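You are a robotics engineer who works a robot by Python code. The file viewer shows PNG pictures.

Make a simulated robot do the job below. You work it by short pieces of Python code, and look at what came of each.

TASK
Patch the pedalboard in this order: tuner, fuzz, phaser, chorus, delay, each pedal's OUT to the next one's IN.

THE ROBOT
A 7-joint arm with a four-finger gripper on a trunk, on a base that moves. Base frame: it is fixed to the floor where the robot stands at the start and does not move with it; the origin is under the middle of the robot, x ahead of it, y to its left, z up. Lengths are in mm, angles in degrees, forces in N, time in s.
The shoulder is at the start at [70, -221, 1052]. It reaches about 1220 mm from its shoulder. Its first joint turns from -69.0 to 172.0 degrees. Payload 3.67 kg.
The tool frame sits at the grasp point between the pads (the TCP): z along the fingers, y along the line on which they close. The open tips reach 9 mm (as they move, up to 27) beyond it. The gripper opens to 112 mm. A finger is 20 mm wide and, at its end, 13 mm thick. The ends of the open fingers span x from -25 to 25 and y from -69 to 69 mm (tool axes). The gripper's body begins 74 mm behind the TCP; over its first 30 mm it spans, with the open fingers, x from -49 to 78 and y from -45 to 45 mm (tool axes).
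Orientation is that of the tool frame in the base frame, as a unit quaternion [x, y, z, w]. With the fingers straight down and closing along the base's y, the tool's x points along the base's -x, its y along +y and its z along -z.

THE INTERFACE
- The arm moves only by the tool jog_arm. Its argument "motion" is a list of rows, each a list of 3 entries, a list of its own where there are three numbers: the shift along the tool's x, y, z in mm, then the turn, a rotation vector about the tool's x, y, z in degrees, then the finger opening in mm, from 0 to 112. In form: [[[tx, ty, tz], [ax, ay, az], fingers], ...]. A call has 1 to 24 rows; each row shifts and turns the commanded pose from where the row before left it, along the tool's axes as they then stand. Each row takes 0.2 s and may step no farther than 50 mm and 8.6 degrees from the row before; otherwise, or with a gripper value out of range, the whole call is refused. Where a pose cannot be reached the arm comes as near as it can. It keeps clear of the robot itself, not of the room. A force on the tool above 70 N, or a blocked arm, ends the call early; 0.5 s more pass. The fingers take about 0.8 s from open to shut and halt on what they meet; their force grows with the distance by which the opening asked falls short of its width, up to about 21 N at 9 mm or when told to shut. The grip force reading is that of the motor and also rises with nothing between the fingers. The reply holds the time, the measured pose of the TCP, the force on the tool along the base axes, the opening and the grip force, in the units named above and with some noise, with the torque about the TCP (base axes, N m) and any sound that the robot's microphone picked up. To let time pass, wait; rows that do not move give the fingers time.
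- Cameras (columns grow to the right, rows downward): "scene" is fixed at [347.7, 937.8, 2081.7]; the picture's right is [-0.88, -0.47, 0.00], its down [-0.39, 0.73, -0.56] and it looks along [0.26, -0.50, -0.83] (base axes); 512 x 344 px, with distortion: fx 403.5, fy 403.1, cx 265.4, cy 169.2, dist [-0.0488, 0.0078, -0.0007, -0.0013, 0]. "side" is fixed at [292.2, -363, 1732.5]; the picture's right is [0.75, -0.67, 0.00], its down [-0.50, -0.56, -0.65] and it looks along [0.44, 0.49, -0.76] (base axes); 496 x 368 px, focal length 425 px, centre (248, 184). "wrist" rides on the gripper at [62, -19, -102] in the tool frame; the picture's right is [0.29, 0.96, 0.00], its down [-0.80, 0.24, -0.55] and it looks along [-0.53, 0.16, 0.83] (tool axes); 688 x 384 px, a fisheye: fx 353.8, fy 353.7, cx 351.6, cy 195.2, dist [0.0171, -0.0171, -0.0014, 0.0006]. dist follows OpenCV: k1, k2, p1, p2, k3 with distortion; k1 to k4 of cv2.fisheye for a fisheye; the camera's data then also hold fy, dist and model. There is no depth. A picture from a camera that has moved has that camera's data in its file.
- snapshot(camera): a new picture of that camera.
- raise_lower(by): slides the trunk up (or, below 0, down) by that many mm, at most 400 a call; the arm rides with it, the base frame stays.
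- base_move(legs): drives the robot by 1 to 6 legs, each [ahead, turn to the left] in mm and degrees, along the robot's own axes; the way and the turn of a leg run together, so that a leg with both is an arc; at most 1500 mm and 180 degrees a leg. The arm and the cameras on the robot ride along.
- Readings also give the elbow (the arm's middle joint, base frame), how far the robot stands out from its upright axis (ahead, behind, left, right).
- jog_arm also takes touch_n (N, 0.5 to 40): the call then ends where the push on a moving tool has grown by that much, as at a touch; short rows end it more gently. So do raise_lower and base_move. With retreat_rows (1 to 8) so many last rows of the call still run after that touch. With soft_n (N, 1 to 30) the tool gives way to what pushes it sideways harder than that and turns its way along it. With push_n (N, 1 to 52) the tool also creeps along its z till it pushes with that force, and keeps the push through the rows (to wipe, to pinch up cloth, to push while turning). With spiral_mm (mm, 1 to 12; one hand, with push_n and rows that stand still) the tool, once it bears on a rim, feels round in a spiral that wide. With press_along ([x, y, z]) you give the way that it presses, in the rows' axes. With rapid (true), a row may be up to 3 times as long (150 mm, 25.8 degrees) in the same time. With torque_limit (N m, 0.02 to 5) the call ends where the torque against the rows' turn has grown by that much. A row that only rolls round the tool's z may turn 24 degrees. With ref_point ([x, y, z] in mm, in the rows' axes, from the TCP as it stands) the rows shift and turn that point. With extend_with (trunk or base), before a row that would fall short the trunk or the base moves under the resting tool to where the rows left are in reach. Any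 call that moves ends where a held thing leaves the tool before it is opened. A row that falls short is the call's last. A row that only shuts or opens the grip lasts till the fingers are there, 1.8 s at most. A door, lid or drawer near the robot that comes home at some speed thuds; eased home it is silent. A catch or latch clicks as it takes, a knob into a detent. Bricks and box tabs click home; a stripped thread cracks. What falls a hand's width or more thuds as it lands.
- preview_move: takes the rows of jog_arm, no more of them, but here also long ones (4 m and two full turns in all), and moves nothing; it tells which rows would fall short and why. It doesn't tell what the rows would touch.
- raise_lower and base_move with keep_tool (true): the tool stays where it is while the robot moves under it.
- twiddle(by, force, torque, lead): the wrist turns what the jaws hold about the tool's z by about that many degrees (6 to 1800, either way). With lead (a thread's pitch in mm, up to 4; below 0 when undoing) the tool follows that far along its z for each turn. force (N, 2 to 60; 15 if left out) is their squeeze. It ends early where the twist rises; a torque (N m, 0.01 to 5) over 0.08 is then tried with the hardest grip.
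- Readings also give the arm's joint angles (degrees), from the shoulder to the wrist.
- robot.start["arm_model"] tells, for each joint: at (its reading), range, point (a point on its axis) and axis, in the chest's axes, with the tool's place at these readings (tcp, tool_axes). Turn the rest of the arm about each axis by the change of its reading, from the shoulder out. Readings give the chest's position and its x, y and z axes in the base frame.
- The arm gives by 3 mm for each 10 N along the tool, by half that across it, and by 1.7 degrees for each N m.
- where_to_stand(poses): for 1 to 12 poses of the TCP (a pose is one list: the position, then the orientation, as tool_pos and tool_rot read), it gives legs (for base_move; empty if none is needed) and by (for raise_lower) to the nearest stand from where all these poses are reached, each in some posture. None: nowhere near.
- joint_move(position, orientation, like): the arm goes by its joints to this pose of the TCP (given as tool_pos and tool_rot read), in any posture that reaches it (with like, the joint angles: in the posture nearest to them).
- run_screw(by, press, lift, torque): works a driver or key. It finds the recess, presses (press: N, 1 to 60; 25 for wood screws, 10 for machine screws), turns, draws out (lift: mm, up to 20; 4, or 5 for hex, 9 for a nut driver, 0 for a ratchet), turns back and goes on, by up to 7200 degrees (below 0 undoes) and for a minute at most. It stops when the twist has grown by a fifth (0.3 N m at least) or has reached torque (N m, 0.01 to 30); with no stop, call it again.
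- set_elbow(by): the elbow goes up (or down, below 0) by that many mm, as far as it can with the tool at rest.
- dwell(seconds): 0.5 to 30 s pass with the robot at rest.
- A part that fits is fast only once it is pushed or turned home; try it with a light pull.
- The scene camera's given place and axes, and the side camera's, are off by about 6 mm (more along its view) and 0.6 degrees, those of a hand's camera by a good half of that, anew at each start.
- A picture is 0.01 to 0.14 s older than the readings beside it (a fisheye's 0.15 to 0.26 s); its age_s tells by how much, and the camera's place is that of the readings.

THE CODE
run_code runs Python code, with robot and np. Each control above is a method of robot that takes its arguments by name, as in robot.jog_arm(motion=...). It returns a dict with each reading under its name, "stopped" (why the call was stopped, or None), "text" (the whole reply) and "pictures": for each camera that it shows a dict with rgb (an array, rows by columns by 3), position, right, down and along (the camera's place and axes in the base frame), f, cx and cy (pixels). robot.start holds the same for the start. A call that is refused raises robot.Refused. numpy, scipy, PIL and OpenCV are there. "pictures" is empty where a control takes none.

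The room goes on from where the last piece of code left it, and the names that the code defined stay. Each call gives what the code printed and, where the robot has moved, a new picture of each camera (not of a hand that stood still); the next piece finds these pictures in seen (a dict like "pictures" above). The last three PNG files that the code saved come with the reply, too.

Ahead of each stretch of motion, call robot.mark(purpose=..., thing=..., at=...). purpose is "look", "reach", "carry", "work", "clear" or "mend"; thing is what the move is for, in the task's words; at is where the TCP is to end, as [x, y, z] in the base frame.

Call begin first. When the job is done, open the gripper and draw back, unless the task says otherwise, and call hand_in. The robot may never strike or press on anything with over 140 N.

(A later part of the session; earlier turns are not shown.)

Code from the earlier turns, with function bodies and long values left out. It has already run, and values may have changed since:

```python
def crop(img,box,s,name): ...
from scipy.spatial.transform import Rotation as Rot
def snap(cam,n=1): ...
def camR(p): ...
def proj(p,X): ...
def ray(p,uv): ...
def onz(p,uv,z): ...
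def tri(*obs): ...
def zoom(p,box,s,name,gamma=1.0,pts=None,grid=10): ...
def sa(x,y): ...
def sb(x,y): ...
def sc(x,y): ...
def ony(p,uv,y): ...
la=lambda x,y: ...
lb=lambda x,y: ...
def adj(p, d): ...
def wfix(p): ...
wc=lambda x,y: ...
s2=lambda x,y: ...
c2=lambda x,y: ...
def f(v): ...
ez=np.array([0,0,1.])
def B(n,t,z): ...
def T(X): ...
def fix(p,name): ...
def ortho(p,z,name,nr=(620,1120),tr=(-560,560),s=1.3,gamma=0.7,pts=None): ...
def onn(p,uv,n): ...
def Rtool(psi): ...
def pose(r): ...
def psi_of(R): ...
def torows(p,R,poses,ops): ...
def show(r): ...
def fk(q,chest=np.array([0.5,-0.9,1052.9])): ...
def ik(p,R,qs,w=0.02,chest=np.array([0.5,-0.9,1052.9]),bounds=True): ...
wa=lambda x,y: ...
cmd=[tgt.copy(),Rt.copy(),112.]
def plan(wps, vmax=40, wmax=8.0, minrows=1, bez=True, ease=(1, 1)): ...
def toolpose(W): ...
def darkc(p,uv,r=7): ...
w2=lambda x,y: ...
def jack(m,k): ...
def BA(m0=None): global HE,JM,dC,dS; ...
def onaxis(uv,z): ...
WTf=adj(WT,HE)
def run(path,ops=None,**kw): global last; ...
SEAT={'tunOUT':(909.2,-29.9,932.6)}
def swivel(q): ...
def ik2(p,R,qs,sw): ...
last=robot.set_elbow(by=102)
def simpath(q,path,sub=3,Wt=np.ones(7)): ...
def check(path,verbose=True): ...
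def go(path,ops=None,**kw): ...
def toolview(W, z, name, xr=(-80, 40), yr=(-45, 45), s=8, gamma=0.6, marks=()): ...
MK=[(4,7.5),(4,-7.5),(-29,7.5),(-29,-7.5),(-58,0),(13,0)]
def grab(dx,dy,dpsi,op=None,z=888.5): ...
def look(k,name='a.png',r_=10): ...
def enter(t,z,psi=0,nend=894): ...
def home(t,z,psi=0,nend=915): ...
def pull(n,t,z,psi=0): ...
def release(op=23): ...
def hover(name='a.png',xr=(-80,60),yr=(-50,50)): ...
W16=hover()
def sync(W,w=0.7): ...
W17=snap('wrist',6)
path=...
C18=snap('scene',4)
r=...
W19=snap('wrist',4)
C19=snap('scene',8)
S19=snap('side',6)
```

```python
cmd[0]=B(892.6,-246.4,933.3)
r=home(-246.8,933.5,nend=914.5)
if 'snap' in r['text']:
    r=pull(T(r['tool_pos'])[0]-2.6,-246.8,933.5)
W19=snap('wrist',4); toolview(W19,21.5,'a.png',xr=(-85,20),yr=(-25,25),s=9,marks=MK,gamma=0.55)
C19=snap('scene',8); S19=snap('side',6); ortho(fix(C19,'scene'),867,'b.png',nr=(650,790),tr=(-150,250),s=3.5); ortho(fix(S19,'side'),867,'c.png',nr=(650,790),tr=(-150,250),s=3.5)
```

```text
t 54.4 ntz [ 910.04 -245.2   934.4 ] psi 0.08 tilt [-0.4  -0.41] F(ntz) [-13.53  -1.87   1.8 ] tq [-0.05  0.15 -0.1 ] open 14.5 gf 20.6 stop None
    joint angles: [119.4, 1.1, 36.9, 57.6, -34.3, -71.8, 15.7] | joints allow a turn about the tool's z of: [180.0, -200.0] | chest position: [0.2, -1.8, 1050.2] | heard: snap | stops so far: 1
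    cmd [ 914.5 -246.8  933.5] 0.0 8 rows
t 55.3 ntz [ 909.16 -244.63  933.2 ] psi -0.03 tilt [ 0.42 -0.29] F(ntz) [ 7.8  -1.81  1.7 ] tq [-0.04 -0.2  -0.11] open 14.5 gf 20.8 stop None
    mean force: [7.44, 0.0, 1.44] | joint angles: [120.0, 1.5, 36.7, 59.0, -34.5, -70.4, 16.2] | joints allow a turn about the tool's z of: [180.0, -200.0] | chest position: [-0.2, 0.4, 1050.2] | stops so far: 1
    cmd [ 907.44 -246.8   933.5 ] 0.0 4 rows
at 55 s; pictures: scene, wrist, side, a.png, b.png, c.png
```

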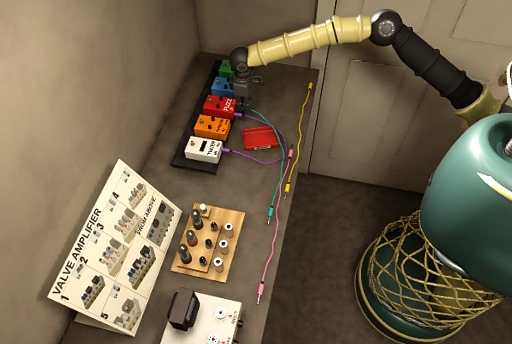

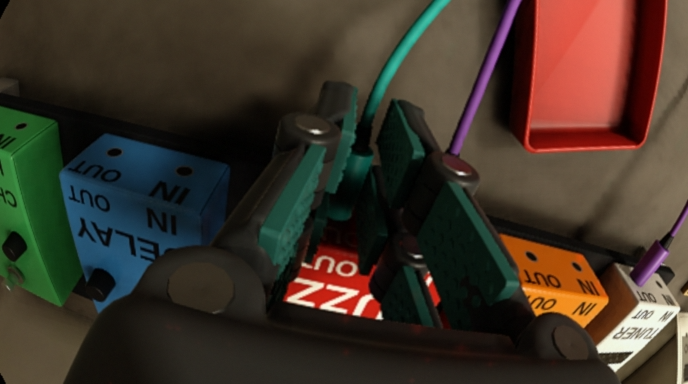

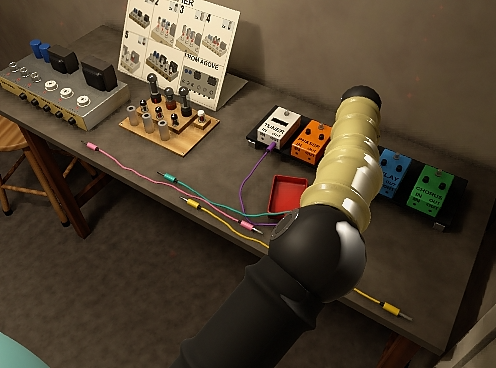

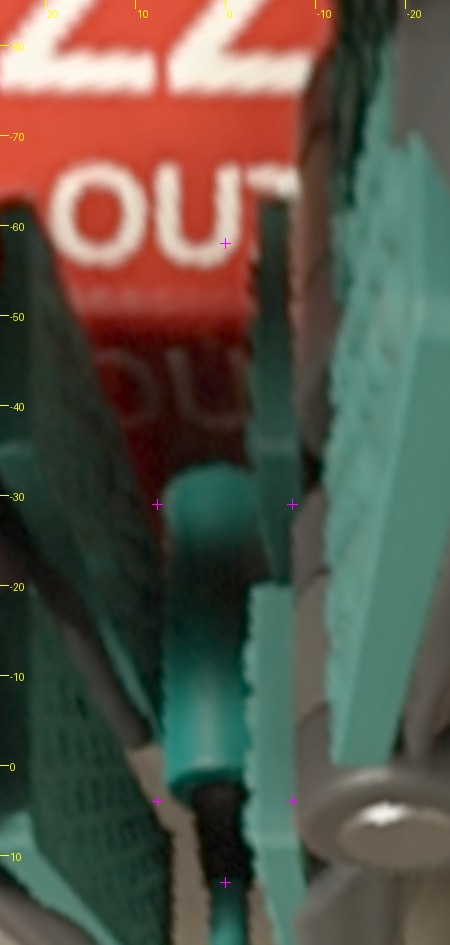

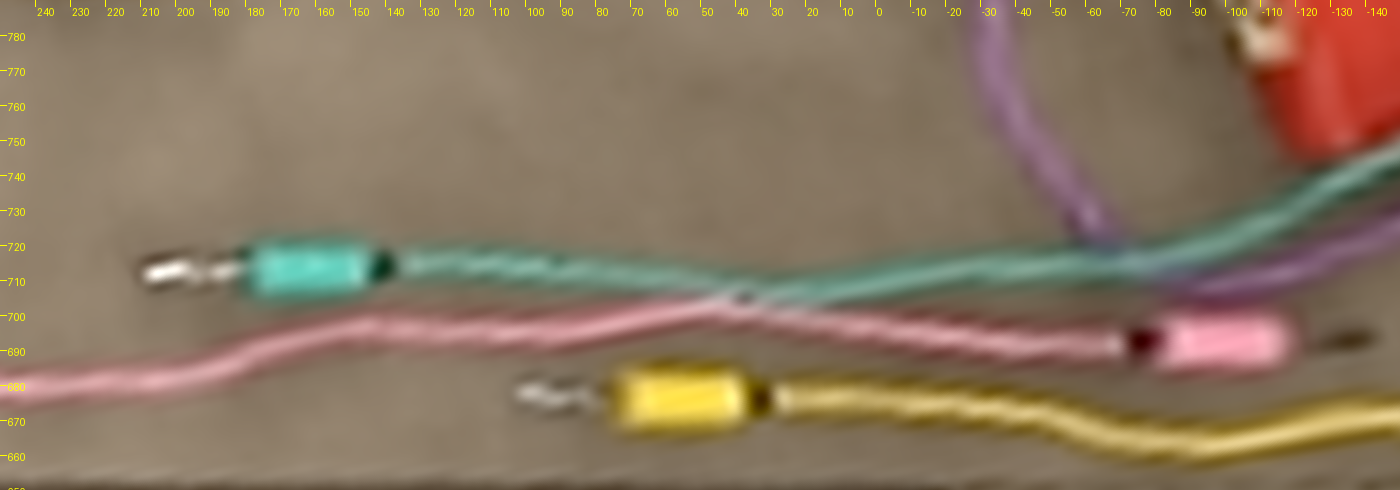

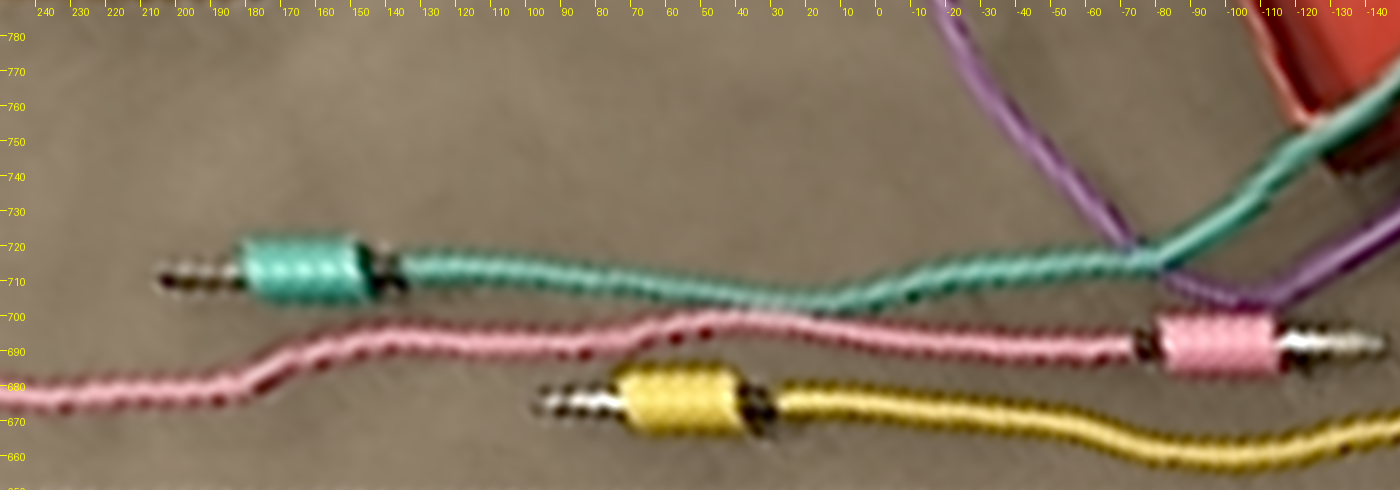

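```python
SEAT['fuzOUT']=(909.5,-244.9,933.7)
cmd[0]=cmd[0]+B(0.3,1.6,0.4)
q=T(cmd[0])
path=plan([(q[0]-1,q[1],970,0),(875,-215,1005,8),(750,80,1000,72),(714,151,965,91.5),(714,151,912,91.5)],vmax=42,wmax=7.5)
print(path.round(0)); o=check(path); print(o.round()[::3])
rows=torows(cmd[0],cmd[1],[(B(*w[:3]),Rtool(w[3])) for w in path],[22]*len(path))
print(robot.preview_move(motion=rows)['text'])
def onx(p,uv,x):
    d=ray(p,uv); return p['position']+d*(x-p['position'][0])/d[0]
for u in [(993,128),(960,117),(900,100),(830,97),(775,100),(755,125),(735,165),(620,222),(450,315)]: print(onx(WTf,la(*u),25))
```

```text
[[ 906. -244.  949.    0.]
 [ 896. -231.  975.    3.]
 [ 877. -200.  990.   11.]
 [ 859. -168.  996.   18.]
 [ 844. -135.  999.   25.]
 [ 829. -103. 1000.   32.]
 [ 814.  -70. 1000.   40.]
 [ 800.  -37.  999.   47.]
 [ 785.   -5.  998.   54.]
 [ 771.   27.  995.   61.]
 [ 757.   59.  991.   69.]
 [ 744.   89.  984.   76.]
 [ 730.  118.  972.   83.]
 [ 718.  143.  948.   89.]
 [ 714.  150.  925.   91.]
 [ 714.  151.  912.   92.]]
elbow t min -352 joint margins [ 41.  11.  85.  57. 116.  42. 139.] end [123. -12.  61.  81. -48. -65. -33.] swivel 43
[[121.   2.  37.  59. -34. -72.  16.]
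 [127.   2.  42.  68. -36. -72.   7.]
 [128.  -1.  49.  75. -38. -70.  -5.]
 [128.  -4.  55.  78. -41. -70. -17.]
 [127.  -9.  61.  80. -45. -69. -29.]
 [123. -12.  61.  81. -48. -65. -33.]]
every row is in reach
[ 25.   -56.27   9.62]
[ 25.   -58.6   10.37]
[ 25.   -62.73  11.24]
[ 25.   -66.3    9.19]
[ 25.   -68.65   6.69]
[ 25.   -67.46   1.74]
[ 25.   -65.25  -5.08]
[ 25.   -66.13 -15.71]
[ 25.   -67.05 -29.27]
at 55 s; pictures: scene, wrist, side
```

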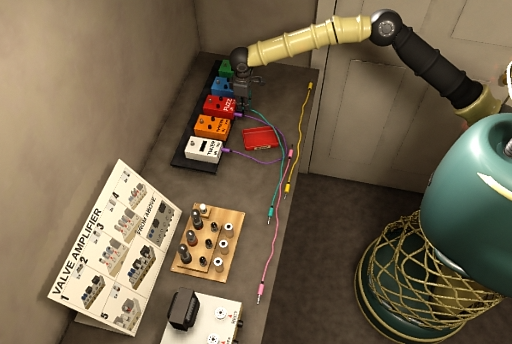

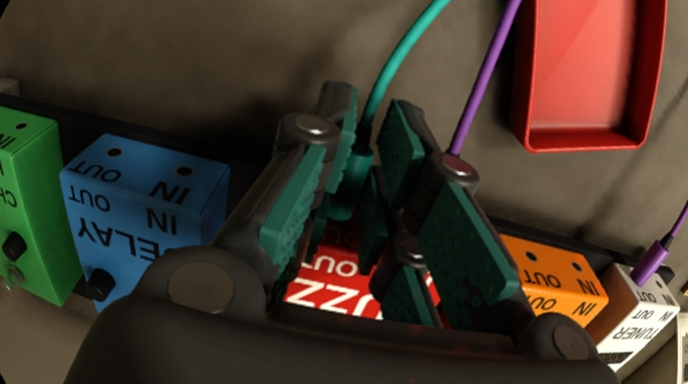

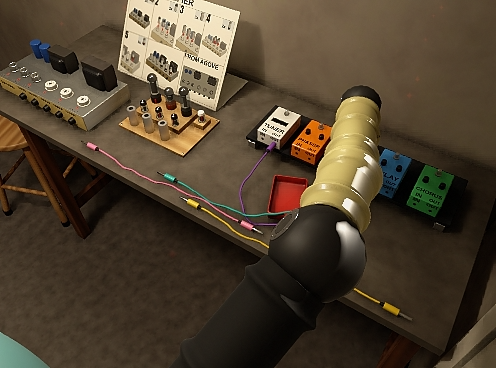

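```python
robot.mark(purpose='clear',thing="teal plug in the fuzz's OUT",at=[float(a) for a in B(903,-245,965).round()])
cmd_n=T(cmd[0]); run([(cmd_n[0]+1,cmd_n[1],cmd_n[2],0)],22)
robot.mark(purpose='reach',thing="teal lead's second plug",at=[float(a) for a in B(714,151,889).round()])
go(path,22)
W20=hover()
```

```text
t 56.9 ntz [ 907.08 -245.39  933.9 ] psi 0.54 tilt [-0.05 -0.34] F(ntz) [-0.59 -0.25  0.1 ] tq [-0.01  0.   -0.01] open 22.9 gf 0.1 stop None
    joint angles: [120.0, 1.5, 36.8, 58.9, -34.5, -70.9, 15.6] | joints allow a turn about the tool's z of: [180.0, -200.0] | chest position: [-0.1, 0.2, 1050.7] | stops so far: 1
    cmd [ 908.74 -245.2   933.9 ] 0.0 1 rows
elbow t min -352 joint margins [ 41.  11.  85.  57. 116.  42. 139.] end [123. -12.  61.  81. -48. -65. -33.] swivel 43
t 60.5 ntz [709.33 150.01 910.8 ] psi 91.60 tilt [-0.18 -0.14] F(ntz) [ 0.3 -0.4  0.4] tq [0.01 0.02 0.  ] open 22.0 gf 0.1 stop None
    joint angles: [123.6, -11.9, 60.6, 81.5, -47.5, -65.3, -33.1] | joints allow a turn about the tool's z of: [60.0, -150.0] | chest position: [-0.8, 0.4, 1051.4] | stops so far: 1
    cmd [714. 151. 912.] 91.5 16 rows
cam-derived [711.42 149.99 911.46] 91.73 [-0.25 -0.25]
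at 60 s; pictures: scene, wrist, side, a.png
```

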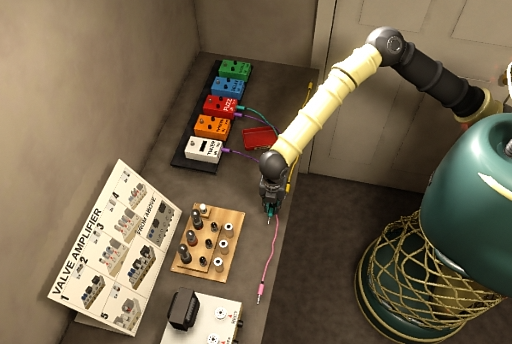

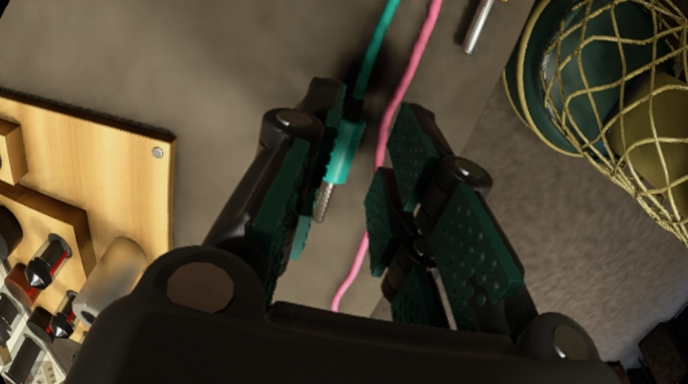

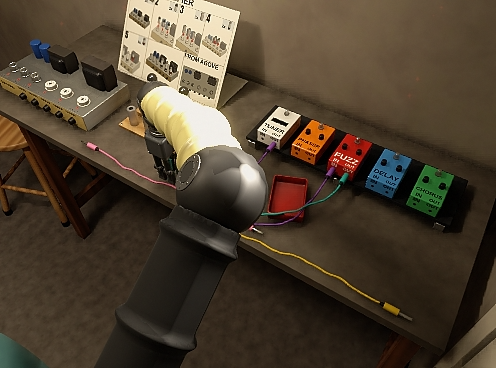

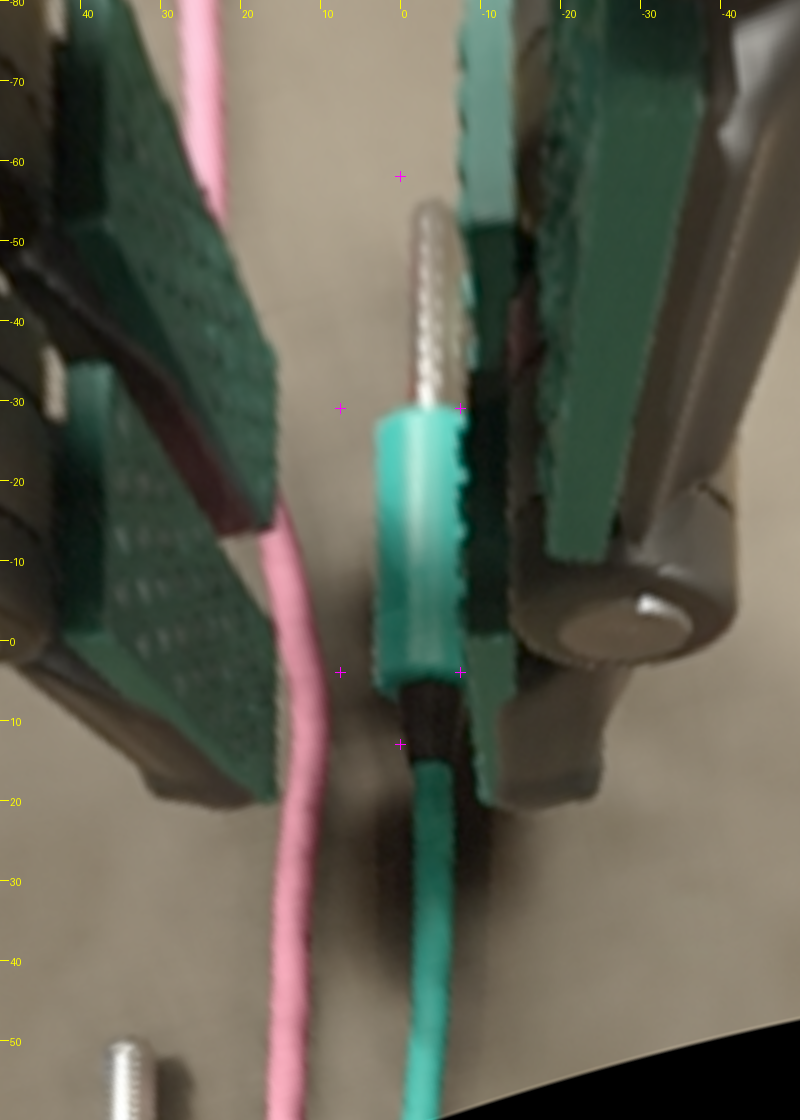

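```python
pp,RR=toolpose(W20)
cmd[0]=B(710.8,150,911.2); cmd[1]=Rot.from_rotvec(ez*np.radians(0.15)).as_matrix()@Rot.from_matrix([RR,pose(last)[1]]).mean().as_matrix()
def rel(dx,dy,z,dpsi=0):
    q=T(cmd[0]+cmd[1]@np.array([dx,dy,0])); return (q[0],q[1],z,psi_of(cmd[1])+dpsi)
path=[rel(3.6,-5.3,902),rel(3.6,-5.6,895.5),rel(3.6,-6.5,892.3),rel(3.6,-10.5,892),rel(3.6,-14,891.3),rel(3.6,-14.5,889.5),rel(3.6,-14.5,888.5)]
r=go(path,22,touch_n=4)
W21=snap('wrist',4); toolview(W21,21.5,'a.png',marks=MK,gamma=0.5)
```

```text
elbow t min -217 joint margins [ 47.  10.  87.  63. 115.  51. 138.] end [122. -13.  59.  80. -49. -64. -34.] swivel 43
t 62.6 ntz [726.01 145.78 888.4 ] psi 91.76 tilt [ 0.16 -0.02] F(ntz) [ 0.26 -0.91  0.1 ] tq [ 0.01 -0.01  0.01] open 22.4 gf 0.1 stop None
    joint angles: [121.5, -12.4, 59.5, 79.9, -49.0, -64.4, -33.7] | joints allow a turn about the tool's z of: [70.0, -150.0] | chest position: [0.3, 0.3, 1050.9] | stops so far: 1
    cmd [725.41 146.86 888.5 ] 91.82 7 rows
at 63 s; pictures: scene, wrist, side, a.png
```

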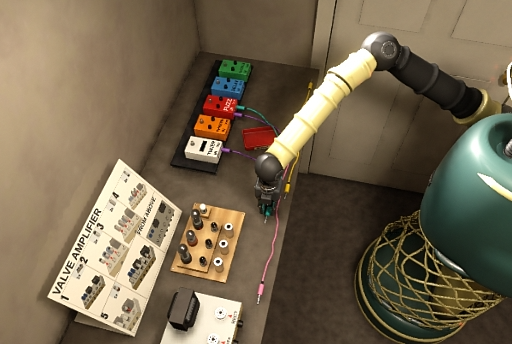

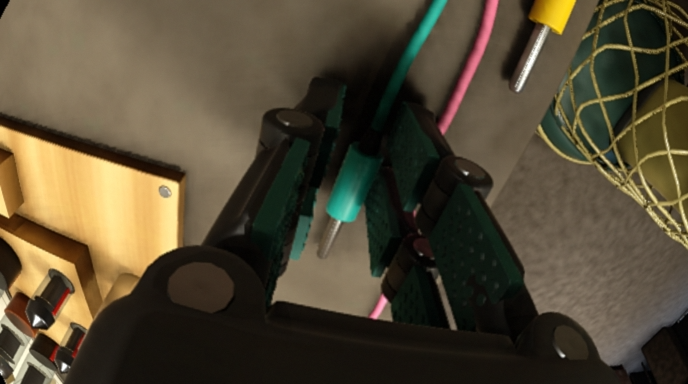

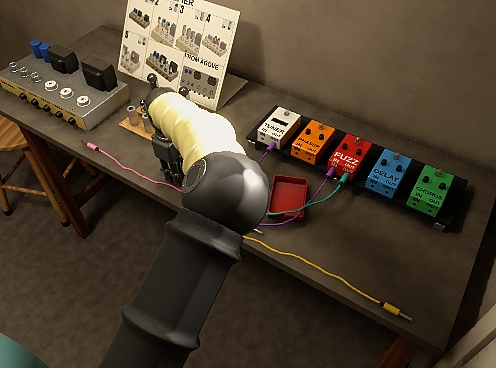

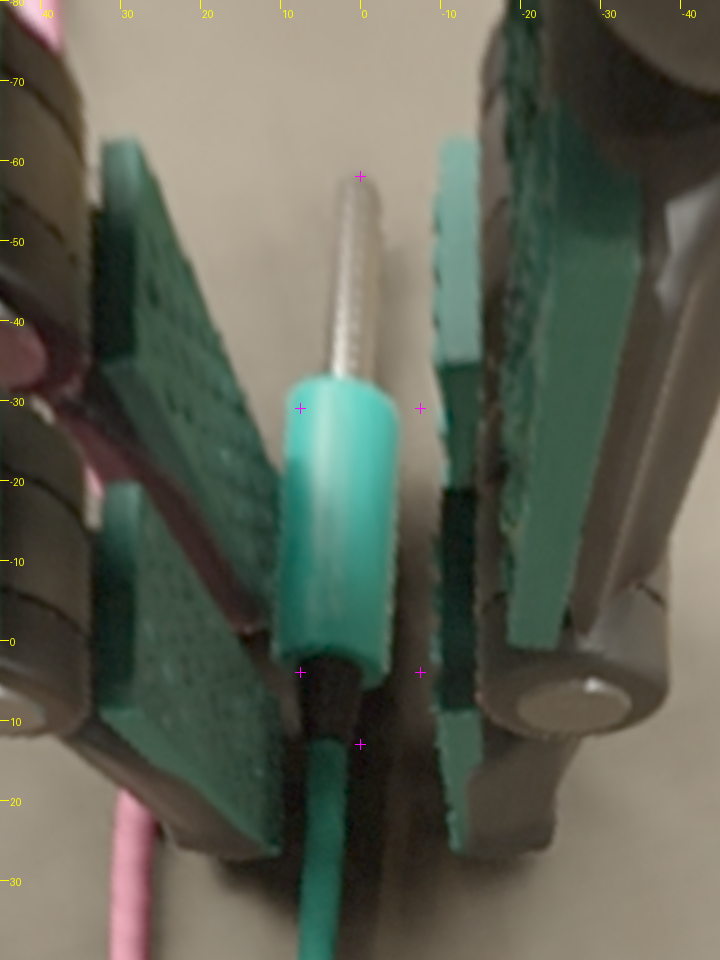

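```python
q=T(cmd[0]); r=run([(q[0],q[1],q[2],psi_of(cmd[1]))],0)
W22=snap('wrist',4); toolview(W22,21.5,'c.png',marks=MK,gamma=0.5)
assert 13.5<r['opening']<15.5
path=plan([(q[0]+2,q[1]-2,960,90),(760,90,1085,65),(850,-105,1090,5),(855,-100,985,0),(858,-99.4,936,0),(875,-99.4,932.6,0)],vmax=34,wmax=7.5)
print(path.round(0))
robot.mark(purpose='carry',thing="teal lead's plug to the phaser's IN",at=[float(a) for a in B(909,-99.4,932.6).round()])
go(path,0)
W23,c=look('phaIN')
C23=snap('scene',4); ortho(fix(C23,'scene'),866,'b.png')
```

```text
t 63.2 ntz [726.08 145.66 888.2 ] psi 91.76 tilt [ 0.16 -0.02] F(ntz) [-0.22  0.69 -0.5 ] tq [ 0.01  0.01 -0.01] open 14.4 gf 20.4 stop None
    mean force: [0.11, 0.39, -0.07] | joint angles: [121.5, -12.4, 59.5, 79.9, -49.0, -64.4, -33.7] | joints allow a turn about the tool's z of: [70.0, -150.0] | chest position: [0.2, 0.3, 1050.9] | stops so far: 1
    cmd [725.41 146.86 888.5 ] 91.82 1 rows
[[ 726.  146.  902.   91.]
 [ 728.  143.  927.   90.]
 [ 733.  135.  960.   86.]
 [ 739.  123.  991.   81.]
 [ 748.  107. 1019.   74.]
 [ 759.   87. 1042.   67.]
 [ 769.   66. 1058.   59.]
 [ 780.   44. 1069.   52.]
 [ 791.   21. 1077.   44.]
 [ 802.   -2. 1081.   37.]
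 [ 813.  -25. 1082.   30.]
 [ 824.  -48. 1080.   22.]
 [ 835.  -71. 1072.   15.]
 [ 846.  -91. 1054.    7.]
 [ 853. -100. 1023.    2.]
 [ 855. -101.  989.    1.]
 [ 858. -100.  957.    0.]
 [ 866.  -99.  938.    0.]
 [ 875.  -99.  933.    0.]]
elbow t min -290 joint margins [ 38.  11.  86.  63. 116.  38. 138.] end [123.  -6.  39.  65. -32. -67.  26.] swivel 30
t 67.5 ntz [873.57 -99.84 933.3 ] psi 0.31 tilt [ 0.11 -0.02] F(ntz) [-0.55 -0.47  0.7 ] tq [-0.02 -0.03  0.01] open 14.4 gf 20.4 stop None
    joint angles: [123.5, -6.0, 39.2, 64.9, -31.5, -67.3, 25.5] | joints allow a turn about the tool's z of: [120.0, -210.0] | chest position: [0.1, 0.2, 1051.3] | stops so far: 1
    cmd [875.  -99.4 932.6] 0.0 19 rows
cam-derived [ 874.33 -100.32  931.26] 0.18 [0.01 0.01]
hole px [313.6 263.1] pred [315.32 265.58] on z=21.5 [-62.47  -2.2   21.5 ]
at 67 s; pictures: scene, wrist, side, c.png, a.png, b.png
```

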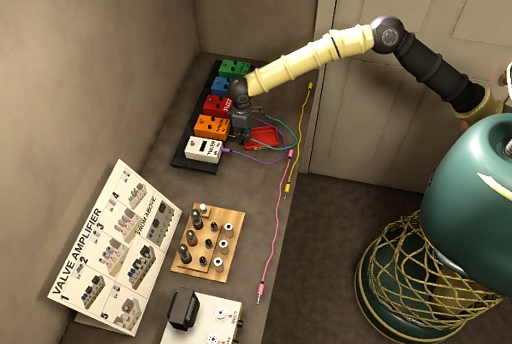

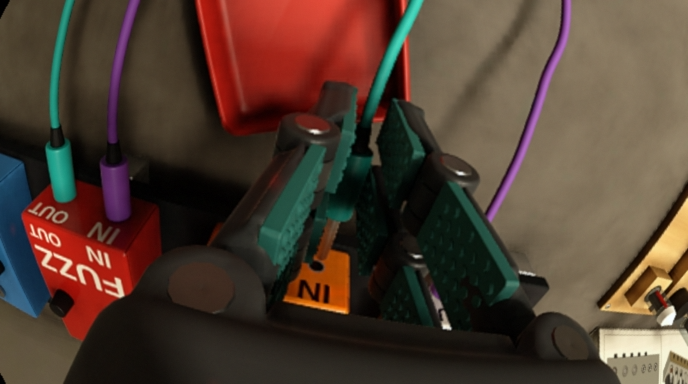

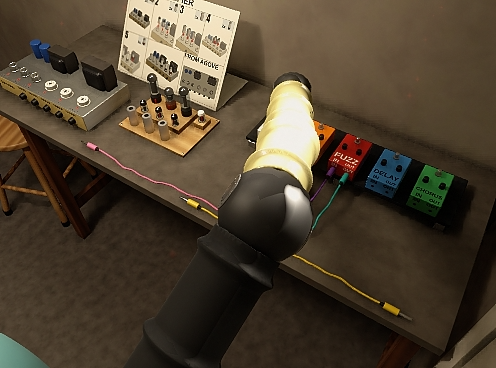

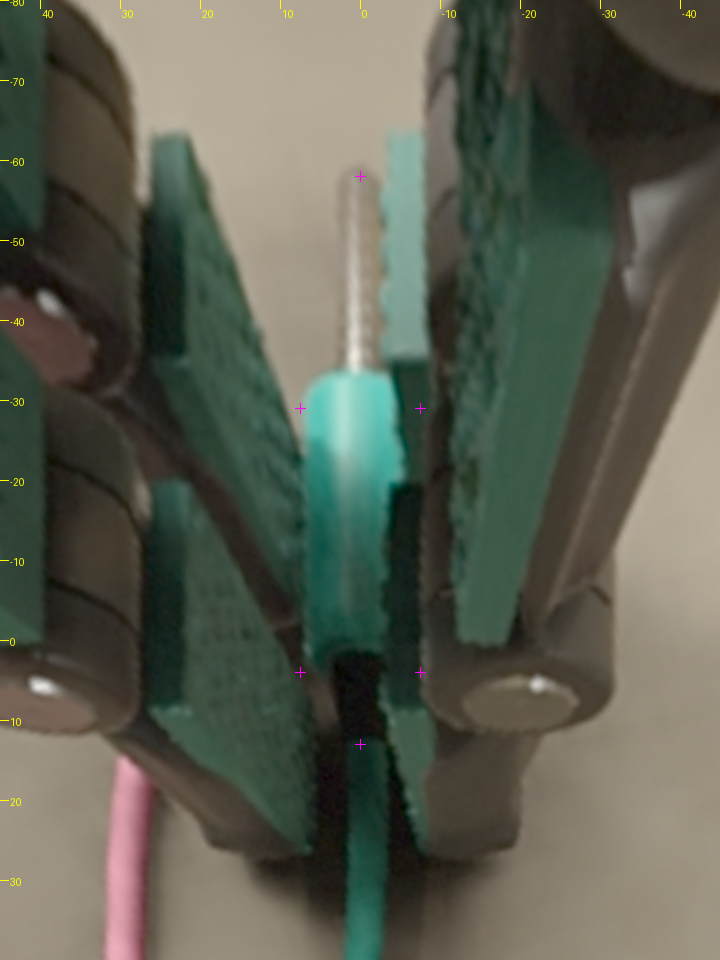

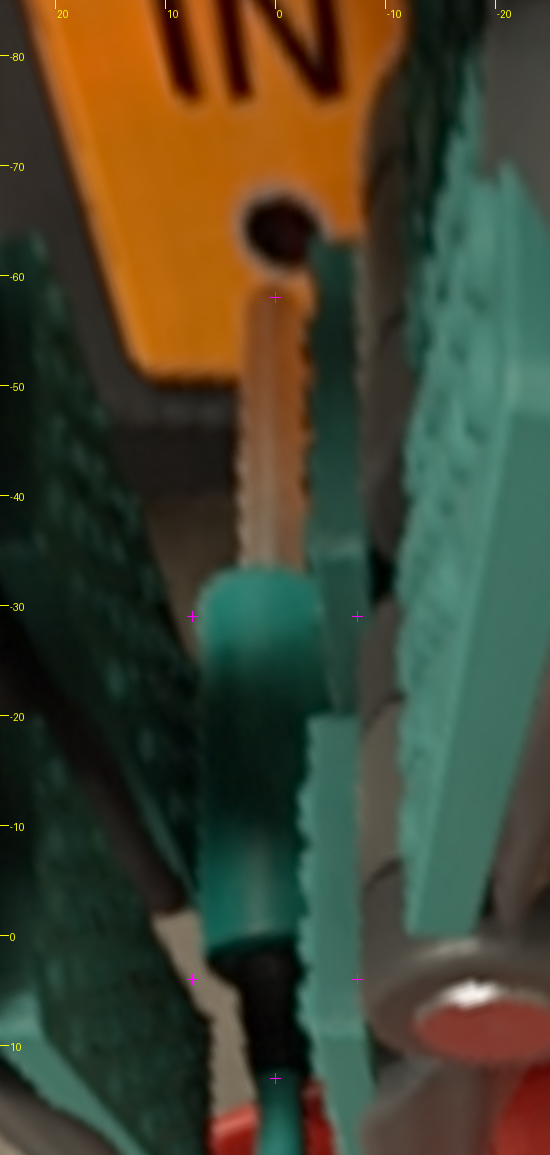

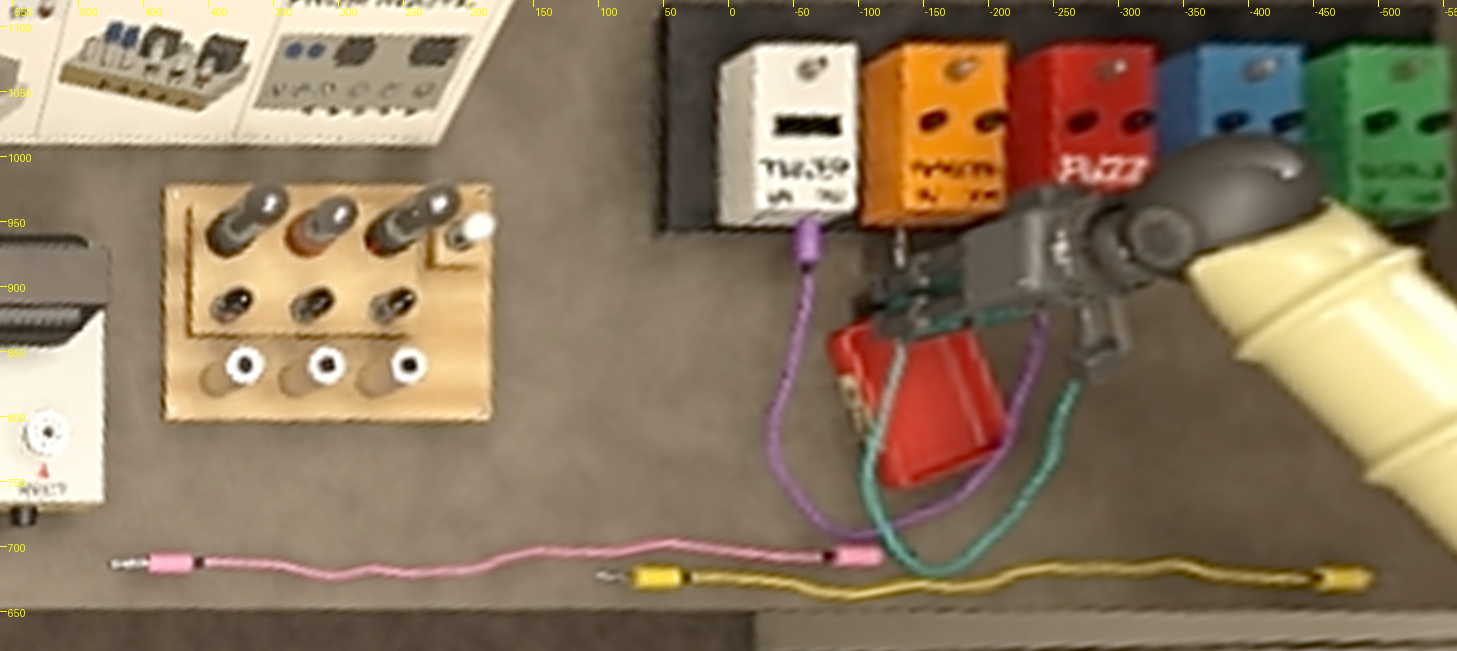

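```python
robot.mark(purpose='work',thing="teal plug into the phaser's IN",at=[float(a) for a in B(910,-100.3,932.4).round()])
def plugin(t,z,psi=0,seat=909.5):
    n0=T(cmd[0])[0]; nend=seat-19
    ns=[n0+2]+list(np.arange(n0+4,nend-2.5,2.2))+[nend]
    r=go([(n,t,z,psi) for n in ns],0,touch_n=8)
    if T(r['tool_pos'])[0]<seat-23: print('NOT ENTERED'); return r
    r=home(t,z,psi,nend=seat+5)
    if 'snap' in r['text']: r=pull(seat-1.6,t,z,psi)
    else: print('NO SNAP')
    return r
r=plugin(-100.2,932.4,seat=909.8)
W24=snap('wrist',4); toolview(W24,21.5,'a.png',xr=(-85,20),yr=(-25,25),s=9,marks=MK,gamma=0.55)
C24=snap('scene',8); S24=snap('side',6); ortho(fix(C24,'scene'),867,'b.png',nr=(640,800),tr=(-270,130),s=3.5); ortho(fix(S24,'side'),867,'c.png',nr=(640,800),tr=(-270,130),s=3.5)
```

```text
elbow t min -279 joint margins [ 47.  16. 108.  59. 132.  46. 147.] end [122.  -7.  39.  61. -31. -69.  24.] swivel 29
t 69.2 ntz [ 890.26 -100.75  933.9 ] psi 0.08 tilt [0.03 0.23] F(ntz) [-2.01  1.72  1.6 ] tq [ 0.02 -0.04  0.11] open 14.4 gf 20.4 stop None
    joint angles: [121.9, -6.9, 39.0, 60.9, -31.1, -69.0, 24.2] | joints allow a turn about the tool's z of: [130.0, -210.0] | chest position: [0.0, 0.3, 1051.3] | stops so far: 1
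    cmd [ 890.8 -100.2  932.4] 0.0 7 rows
t 71.2 ntz [910.44 -99.63 934.3 ] psi 0.20 tilt [-0.68  0.09] F(ntz) [-19.11   2.64   2.9 ] tq [0.11 0.25 0.09] open 14.4 gf 20.6 stop None
    joint angles: [119.3, -8.5, 38.8, 54.7, -30.6, -72.3, 22.3] | joints allow a turn about the tool's z of: [150.0, -200.0] | chest position: [-1.3, -0.6, 1050.3] | heard: snap | stops so far: 1
    cmd [ 914.8 -100.2  932.4] 0.0 8 rows
t 72.1 ntz [909.05 -99.76 933.4 ] psi 0.20 tilt [0.13 0.1 ] F(ntz) [2.81 2.94 0.8 ] tq [ 0.03 -0.07  0.09] open 14.4 gf 20.5 stop None
    mean force: [0.59, 2.69, 1.7] | joint angles: [119.9, -8.2, 38.6, 56.1, -30.7, -71.0, 22.7] | joints allow a turn about the tool's z of: [140.0, -210.0] | chest position: [0.1, 0.3, 1049.6] | stops so far: 1
    cmd [ 908.2 -100.2  932.4] 0.0 4 rows
at 72 s; pictures: scene, wrist, side, a.png, b.png, c.png
```

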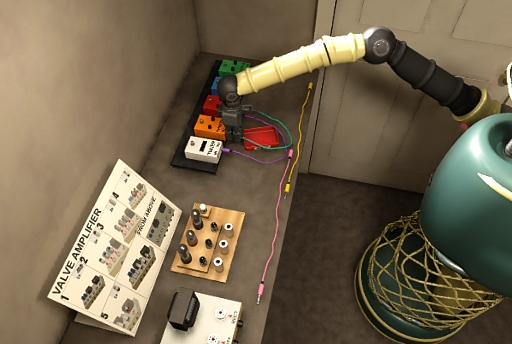

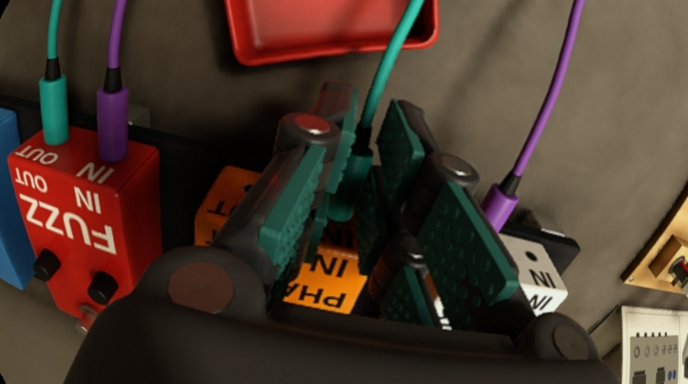

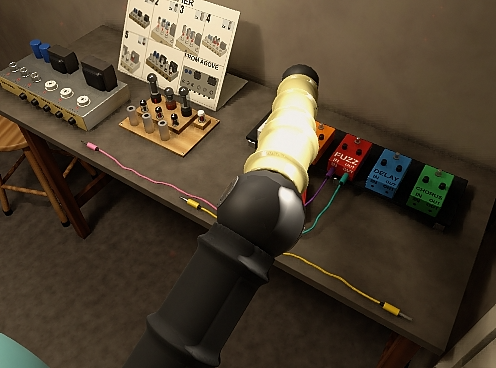

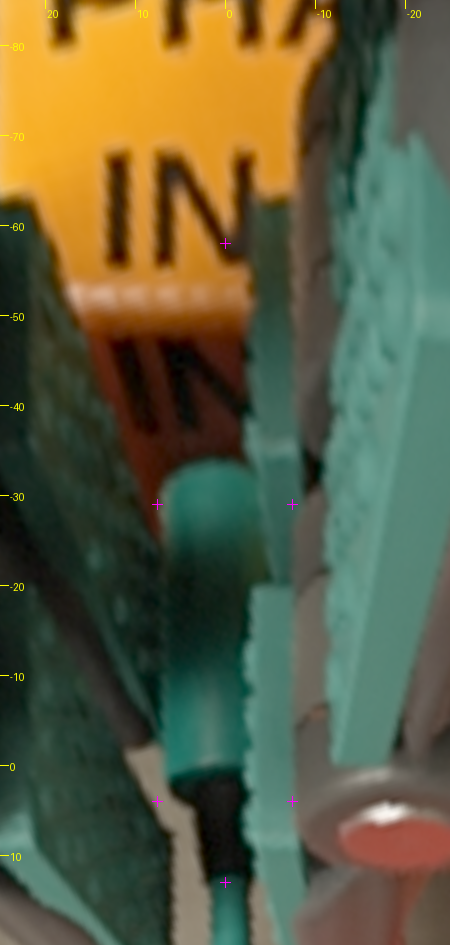

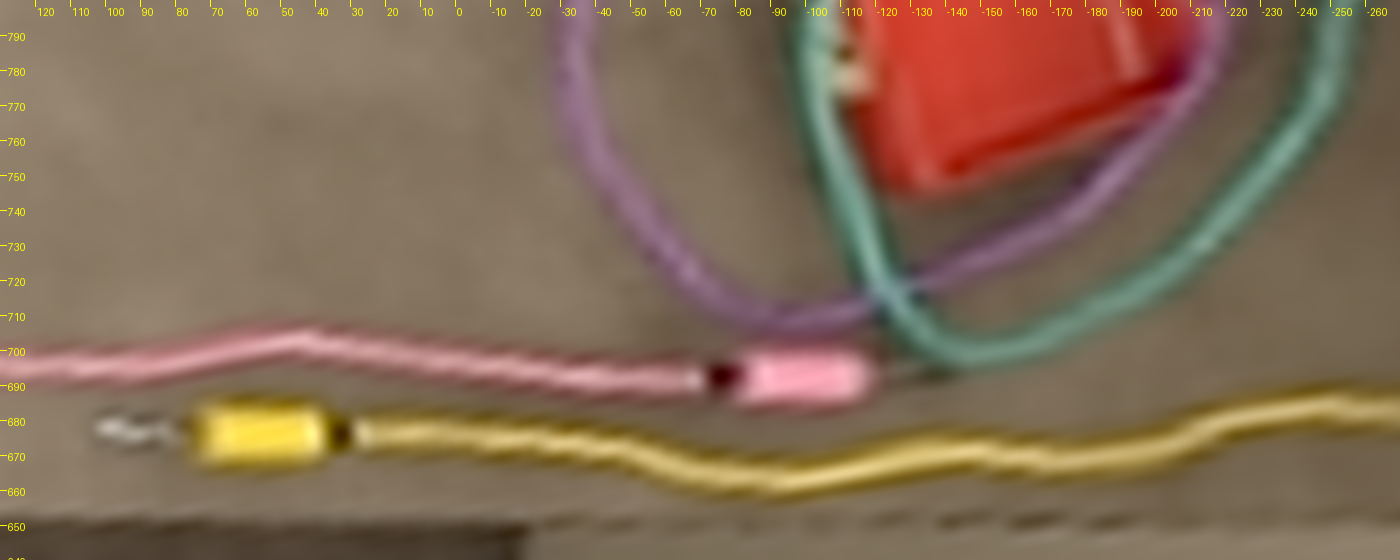

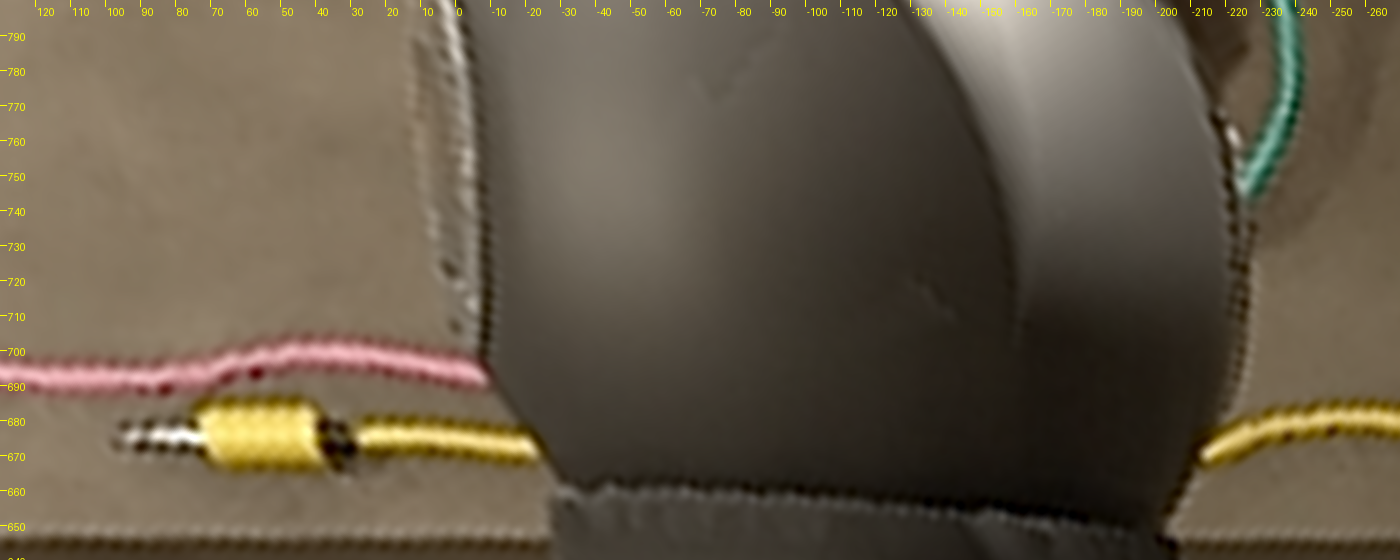

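```python
r=run([(906.9,-99.6,932.9,0)]*3,0)
SEAT['phaIN']=(909.3,-99.7,933.3)
if T(r['tool_pos'])[0]>907.5:
    robot.mark(purpose='clear',thing="teal plug in the phaser's IN",at=[float(a) for a in B(903,-100,965).round()])
    run([(908.2,-99.6,932.9,0)],22)
    path=plan([(907,-99.6,970,0),(870,-80,1005,10),(715,20,1000,72),(676.3,42,960,90),(676.3,42,912,90)],vmax=38,wmax=7.5)
    robot.mark(purpose='reach',thing="yellow lead's first plug",at=[float(a) for a in B(676.5,42,888.5).round()])
    go(path,22)
    W25=hover()
```

```text
t 72.8 ntz [908.95 -99.73 933.3 ] psi 0.20 tilt [0.26 0.2 ] F(ntz) [6.36 2.97 0.1 ] tq [ 0.06 -0.13  0.11] open 14.4 gf 20.5 stop None
    mean force: [5.43, 4.4, 0.58] | joint angles: [119.7, -7.8, 39.6, 56.4, -32.0, -70.9, 23.3] | joints allow a turn about the tool's z of: [140.0, -210.0] | chest position: [-0.7, 0.1, 1049.8] | stops so far: 1
    cmd [906.9 -99.6 932.9] 0.0 3 rows
t 73.6 ntz [ 908.28 -100.27  932.2 ] psi 0.20 tilt [0.26 0.2 ] F(ntz) [ 0.18  0.26 -0.4 ] tq [ 0.01 -0.02 -0.01] open 21.9 gf 0.2 stop None
    joint angles: [119.7, -7.7, 39.5, 56.5, -31.9, -70.8, 23.3] | joints allow a turn about the tool's z of: [140.0, -210.0] | chest position: [-1.2, -0.3, 1049.8] | stops so far: 1
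    cmd [908.2 -99.6 932.9] 0.0 1 rows
elbow t min -317 joint margins [ 40.  15.  88.  49. 113.  42. 141.] end [127.  -1.  58.  95. -51. -61. -31.] swivel 43
t 77.3 ntz [676.21  41.02 911.8 ] psi 90.04 tilt [ 0.32 -0.04] F(ntz) [-0.45 -0.49  0.3 ] tq [-0.01 -0.02 -0.04] open 21.9 gf 0.1 stop None
    joint angles: [126.7, -0.7, 58.3, 95.5, -51.2, -61.0, -30.7] | joints allow a turn about the tool's z of: [110.0, -150.0] | chest position: [1.0, -0.0, 1050.2] | stops so far: 1
    cmd [676.3  42.  912. ] 90.0 16 rows
cam-derived [677.52  42.21 910.98] 89.88 [ 0.25 -0.08]
at 77 s; pictures: scene, wrist, side, a.png
```

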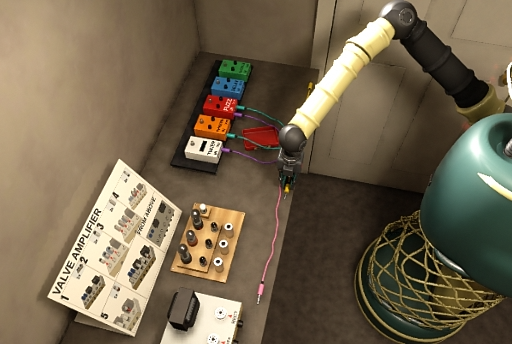

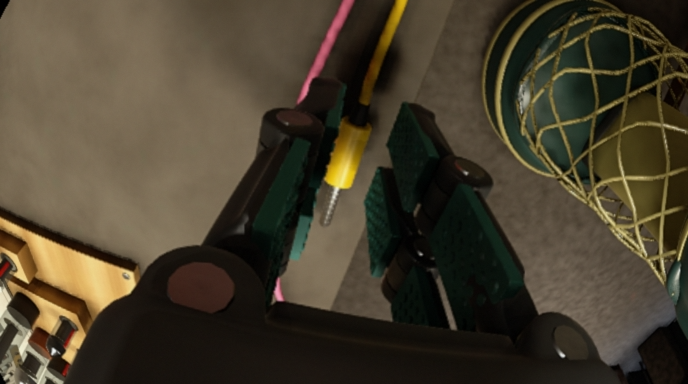

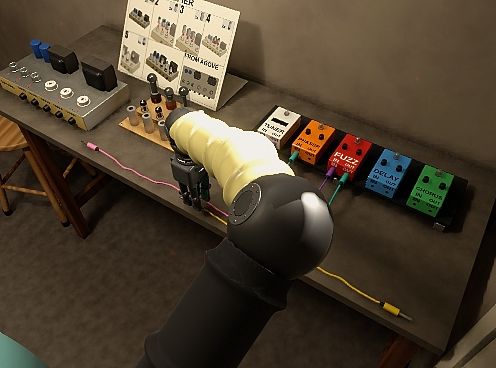

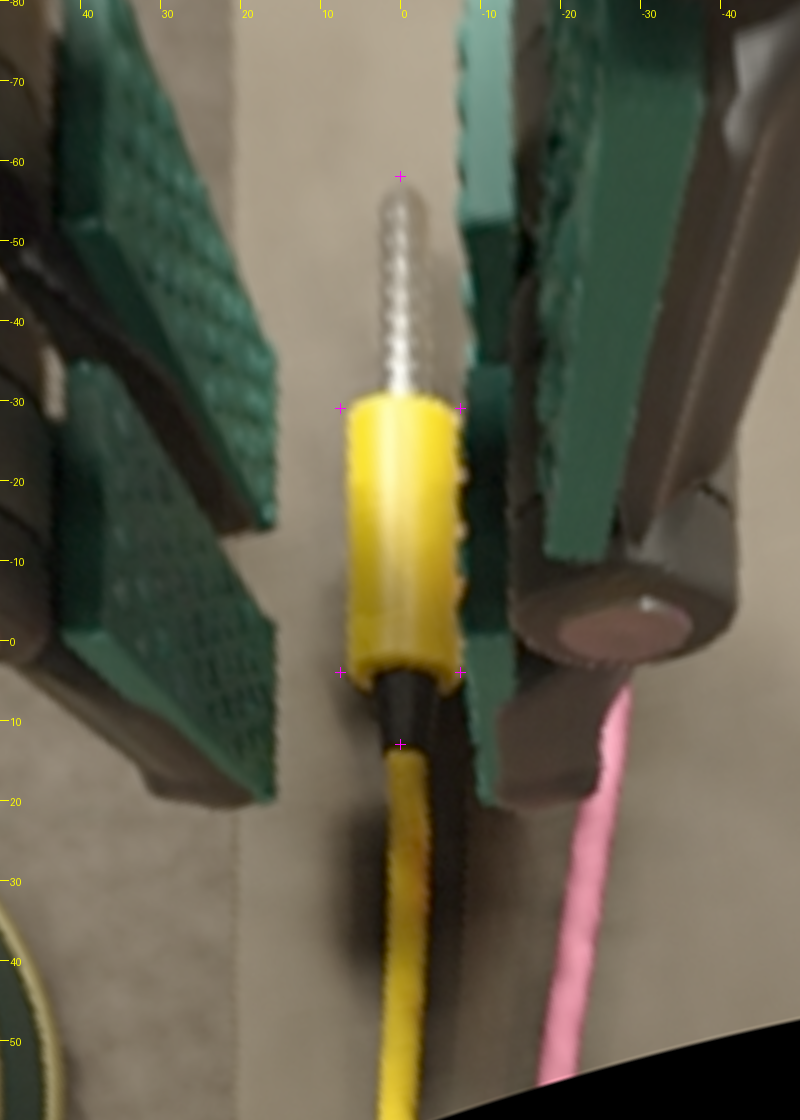

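```python
r=grab(1.5,0.6,0)
W26=snap('wrist',4); toolview(W26,21.5,'c.png',marks=MK,gamma=0.5)
assert 13.5<r['opening']<15.5
zg=r['tool_pos'][2]; q=T(cmd[0])
path=plan([(q[0]+1,q[1]-2,960,89),(705,-10,1075,68),(840,-150,1075,5),(855,-139,985,0),(858,-137.7,937,0),(875,-137.7,933.2,0)],vmax=34,wmax=7.5)
print(path.round(0))
robot.mark(purpose='carry',thing="yellow lead's plug to the phaser's OUT",at=[float(a) for a in B(909,-137.8,933.2).round()])
go(path,0)
W27,c=look('phaOUT')
C27=snap('scene',4); ortho(fix(C27,'scene'),866,'b.png')
```

```text
elbow t min -314 joint margins [ 44.  22.  89.  48. 112.  55. 141.] end [125.  -1.  57.  96. -52. -59. -30.] swivel 43
t 78.8 ntz [675.34  39.81 888.8 ] psi 90.04 tilt [ 0.32 -0.04] F(ntz) [-0.43  0.33  1.9 ] tq [ 0.04 -0.03 -0.01] open 21.9 gf 0.1 stop None
    joint angles: [125.7, -1.2, 56.9, 96.2, -52.1, -58.9, -30.2] | joints allow a turn about the tool's z of: [110.0, -150.0] | chest position: [1.1, 0.1, 1050.1] | stops so far: 1
    cmd [675.7  40.5 888.5] 90.0 4 rows
t 79.4 ntz [675.51  39.66 888.6 ] psi 90.04 tilt [ 0.32 -0.04] F(ntz) [-0.3  -0.33 -0.4 ] tq [ 0.    0.   -0.02] open 14.6 gf 20.4 stop None
    mean force: [-0.25, 0.02, 0.22] | joint angles: [125.7, -1.2, 56.9, 96.2, -52.1, -58.9, -30.2] | joints allow a turn about the tool's z of: [110.0, -150.0] | chest position: [1.2, 0.1, 1050.1] | stops so far: 1
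    cmd [675.7  40.5 888.5] 90.0 1 rows
[[ 676.   40.  901.   90.]
 [ 678.   37.  927.   89.]
 [ 682.   30.  959.   86.]
 [ 689.   20.  989.   81.]
 [ 700.    5. 1017.   74.]
 [ 713.  -12. 1037.   67.]
 [ 726.  -28. 1051.   60.]
 [ 741.  -44. 1061.   52.]
 [ 755.  -61. 1066.   45.]
 [ 770.  -77. 1069.   38.]
 [ 786.  -92. 1070.   30.]
 [ 801. -108. 1067.   23.]
 [ 817. -123. 1061.   16.]
 [ 834. -136. 1048.    9.]
 [ 848. -142. 1020.    3.]
 [ 853. -140.  988.    1.]
 [ 858. -139.  957.    0.]
 [ 866. -138.  938.    0.]
 [ 875. -138.  933.    0.]]
elbow t min -335 joint margins [ 35.  20.  88.  48. 113.  41. 141.] end [124.  -3.  38.  66. -32. -67.  24.] swivel 29
t 83.6 ntz [ 875.37 -138.41  933.8 ] psi 0.08 tilt [0.03 0.23] F(ntz) [-0.47 -0.18  0.2 ] tq [ 0.04 -0.01  0.02] open 14.6 gf 21.2 stop None
    joint angles: [123.8, -3.6, 37.8, 66.0, -31.5, -66.7, 23.4] | joints allow a turn about the tool's z of: [130.0, -210.0] | chest position: [0.9, 0.1, 1050.5] | stops so far: 1
    cmd [ 875.  -137.7  933.2] 0.0 19 rows
cam-derived [ 875.37 -139.24  931.77] -0.01 [0.05 0.25]
hole px [314.7 263. ] pred [317.65 263.69] on z=21.5 [-62.17  -1.69  21.5 ]
at 84 s; pictures: scene, wrist, side, c.png, a.png, b.png
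```

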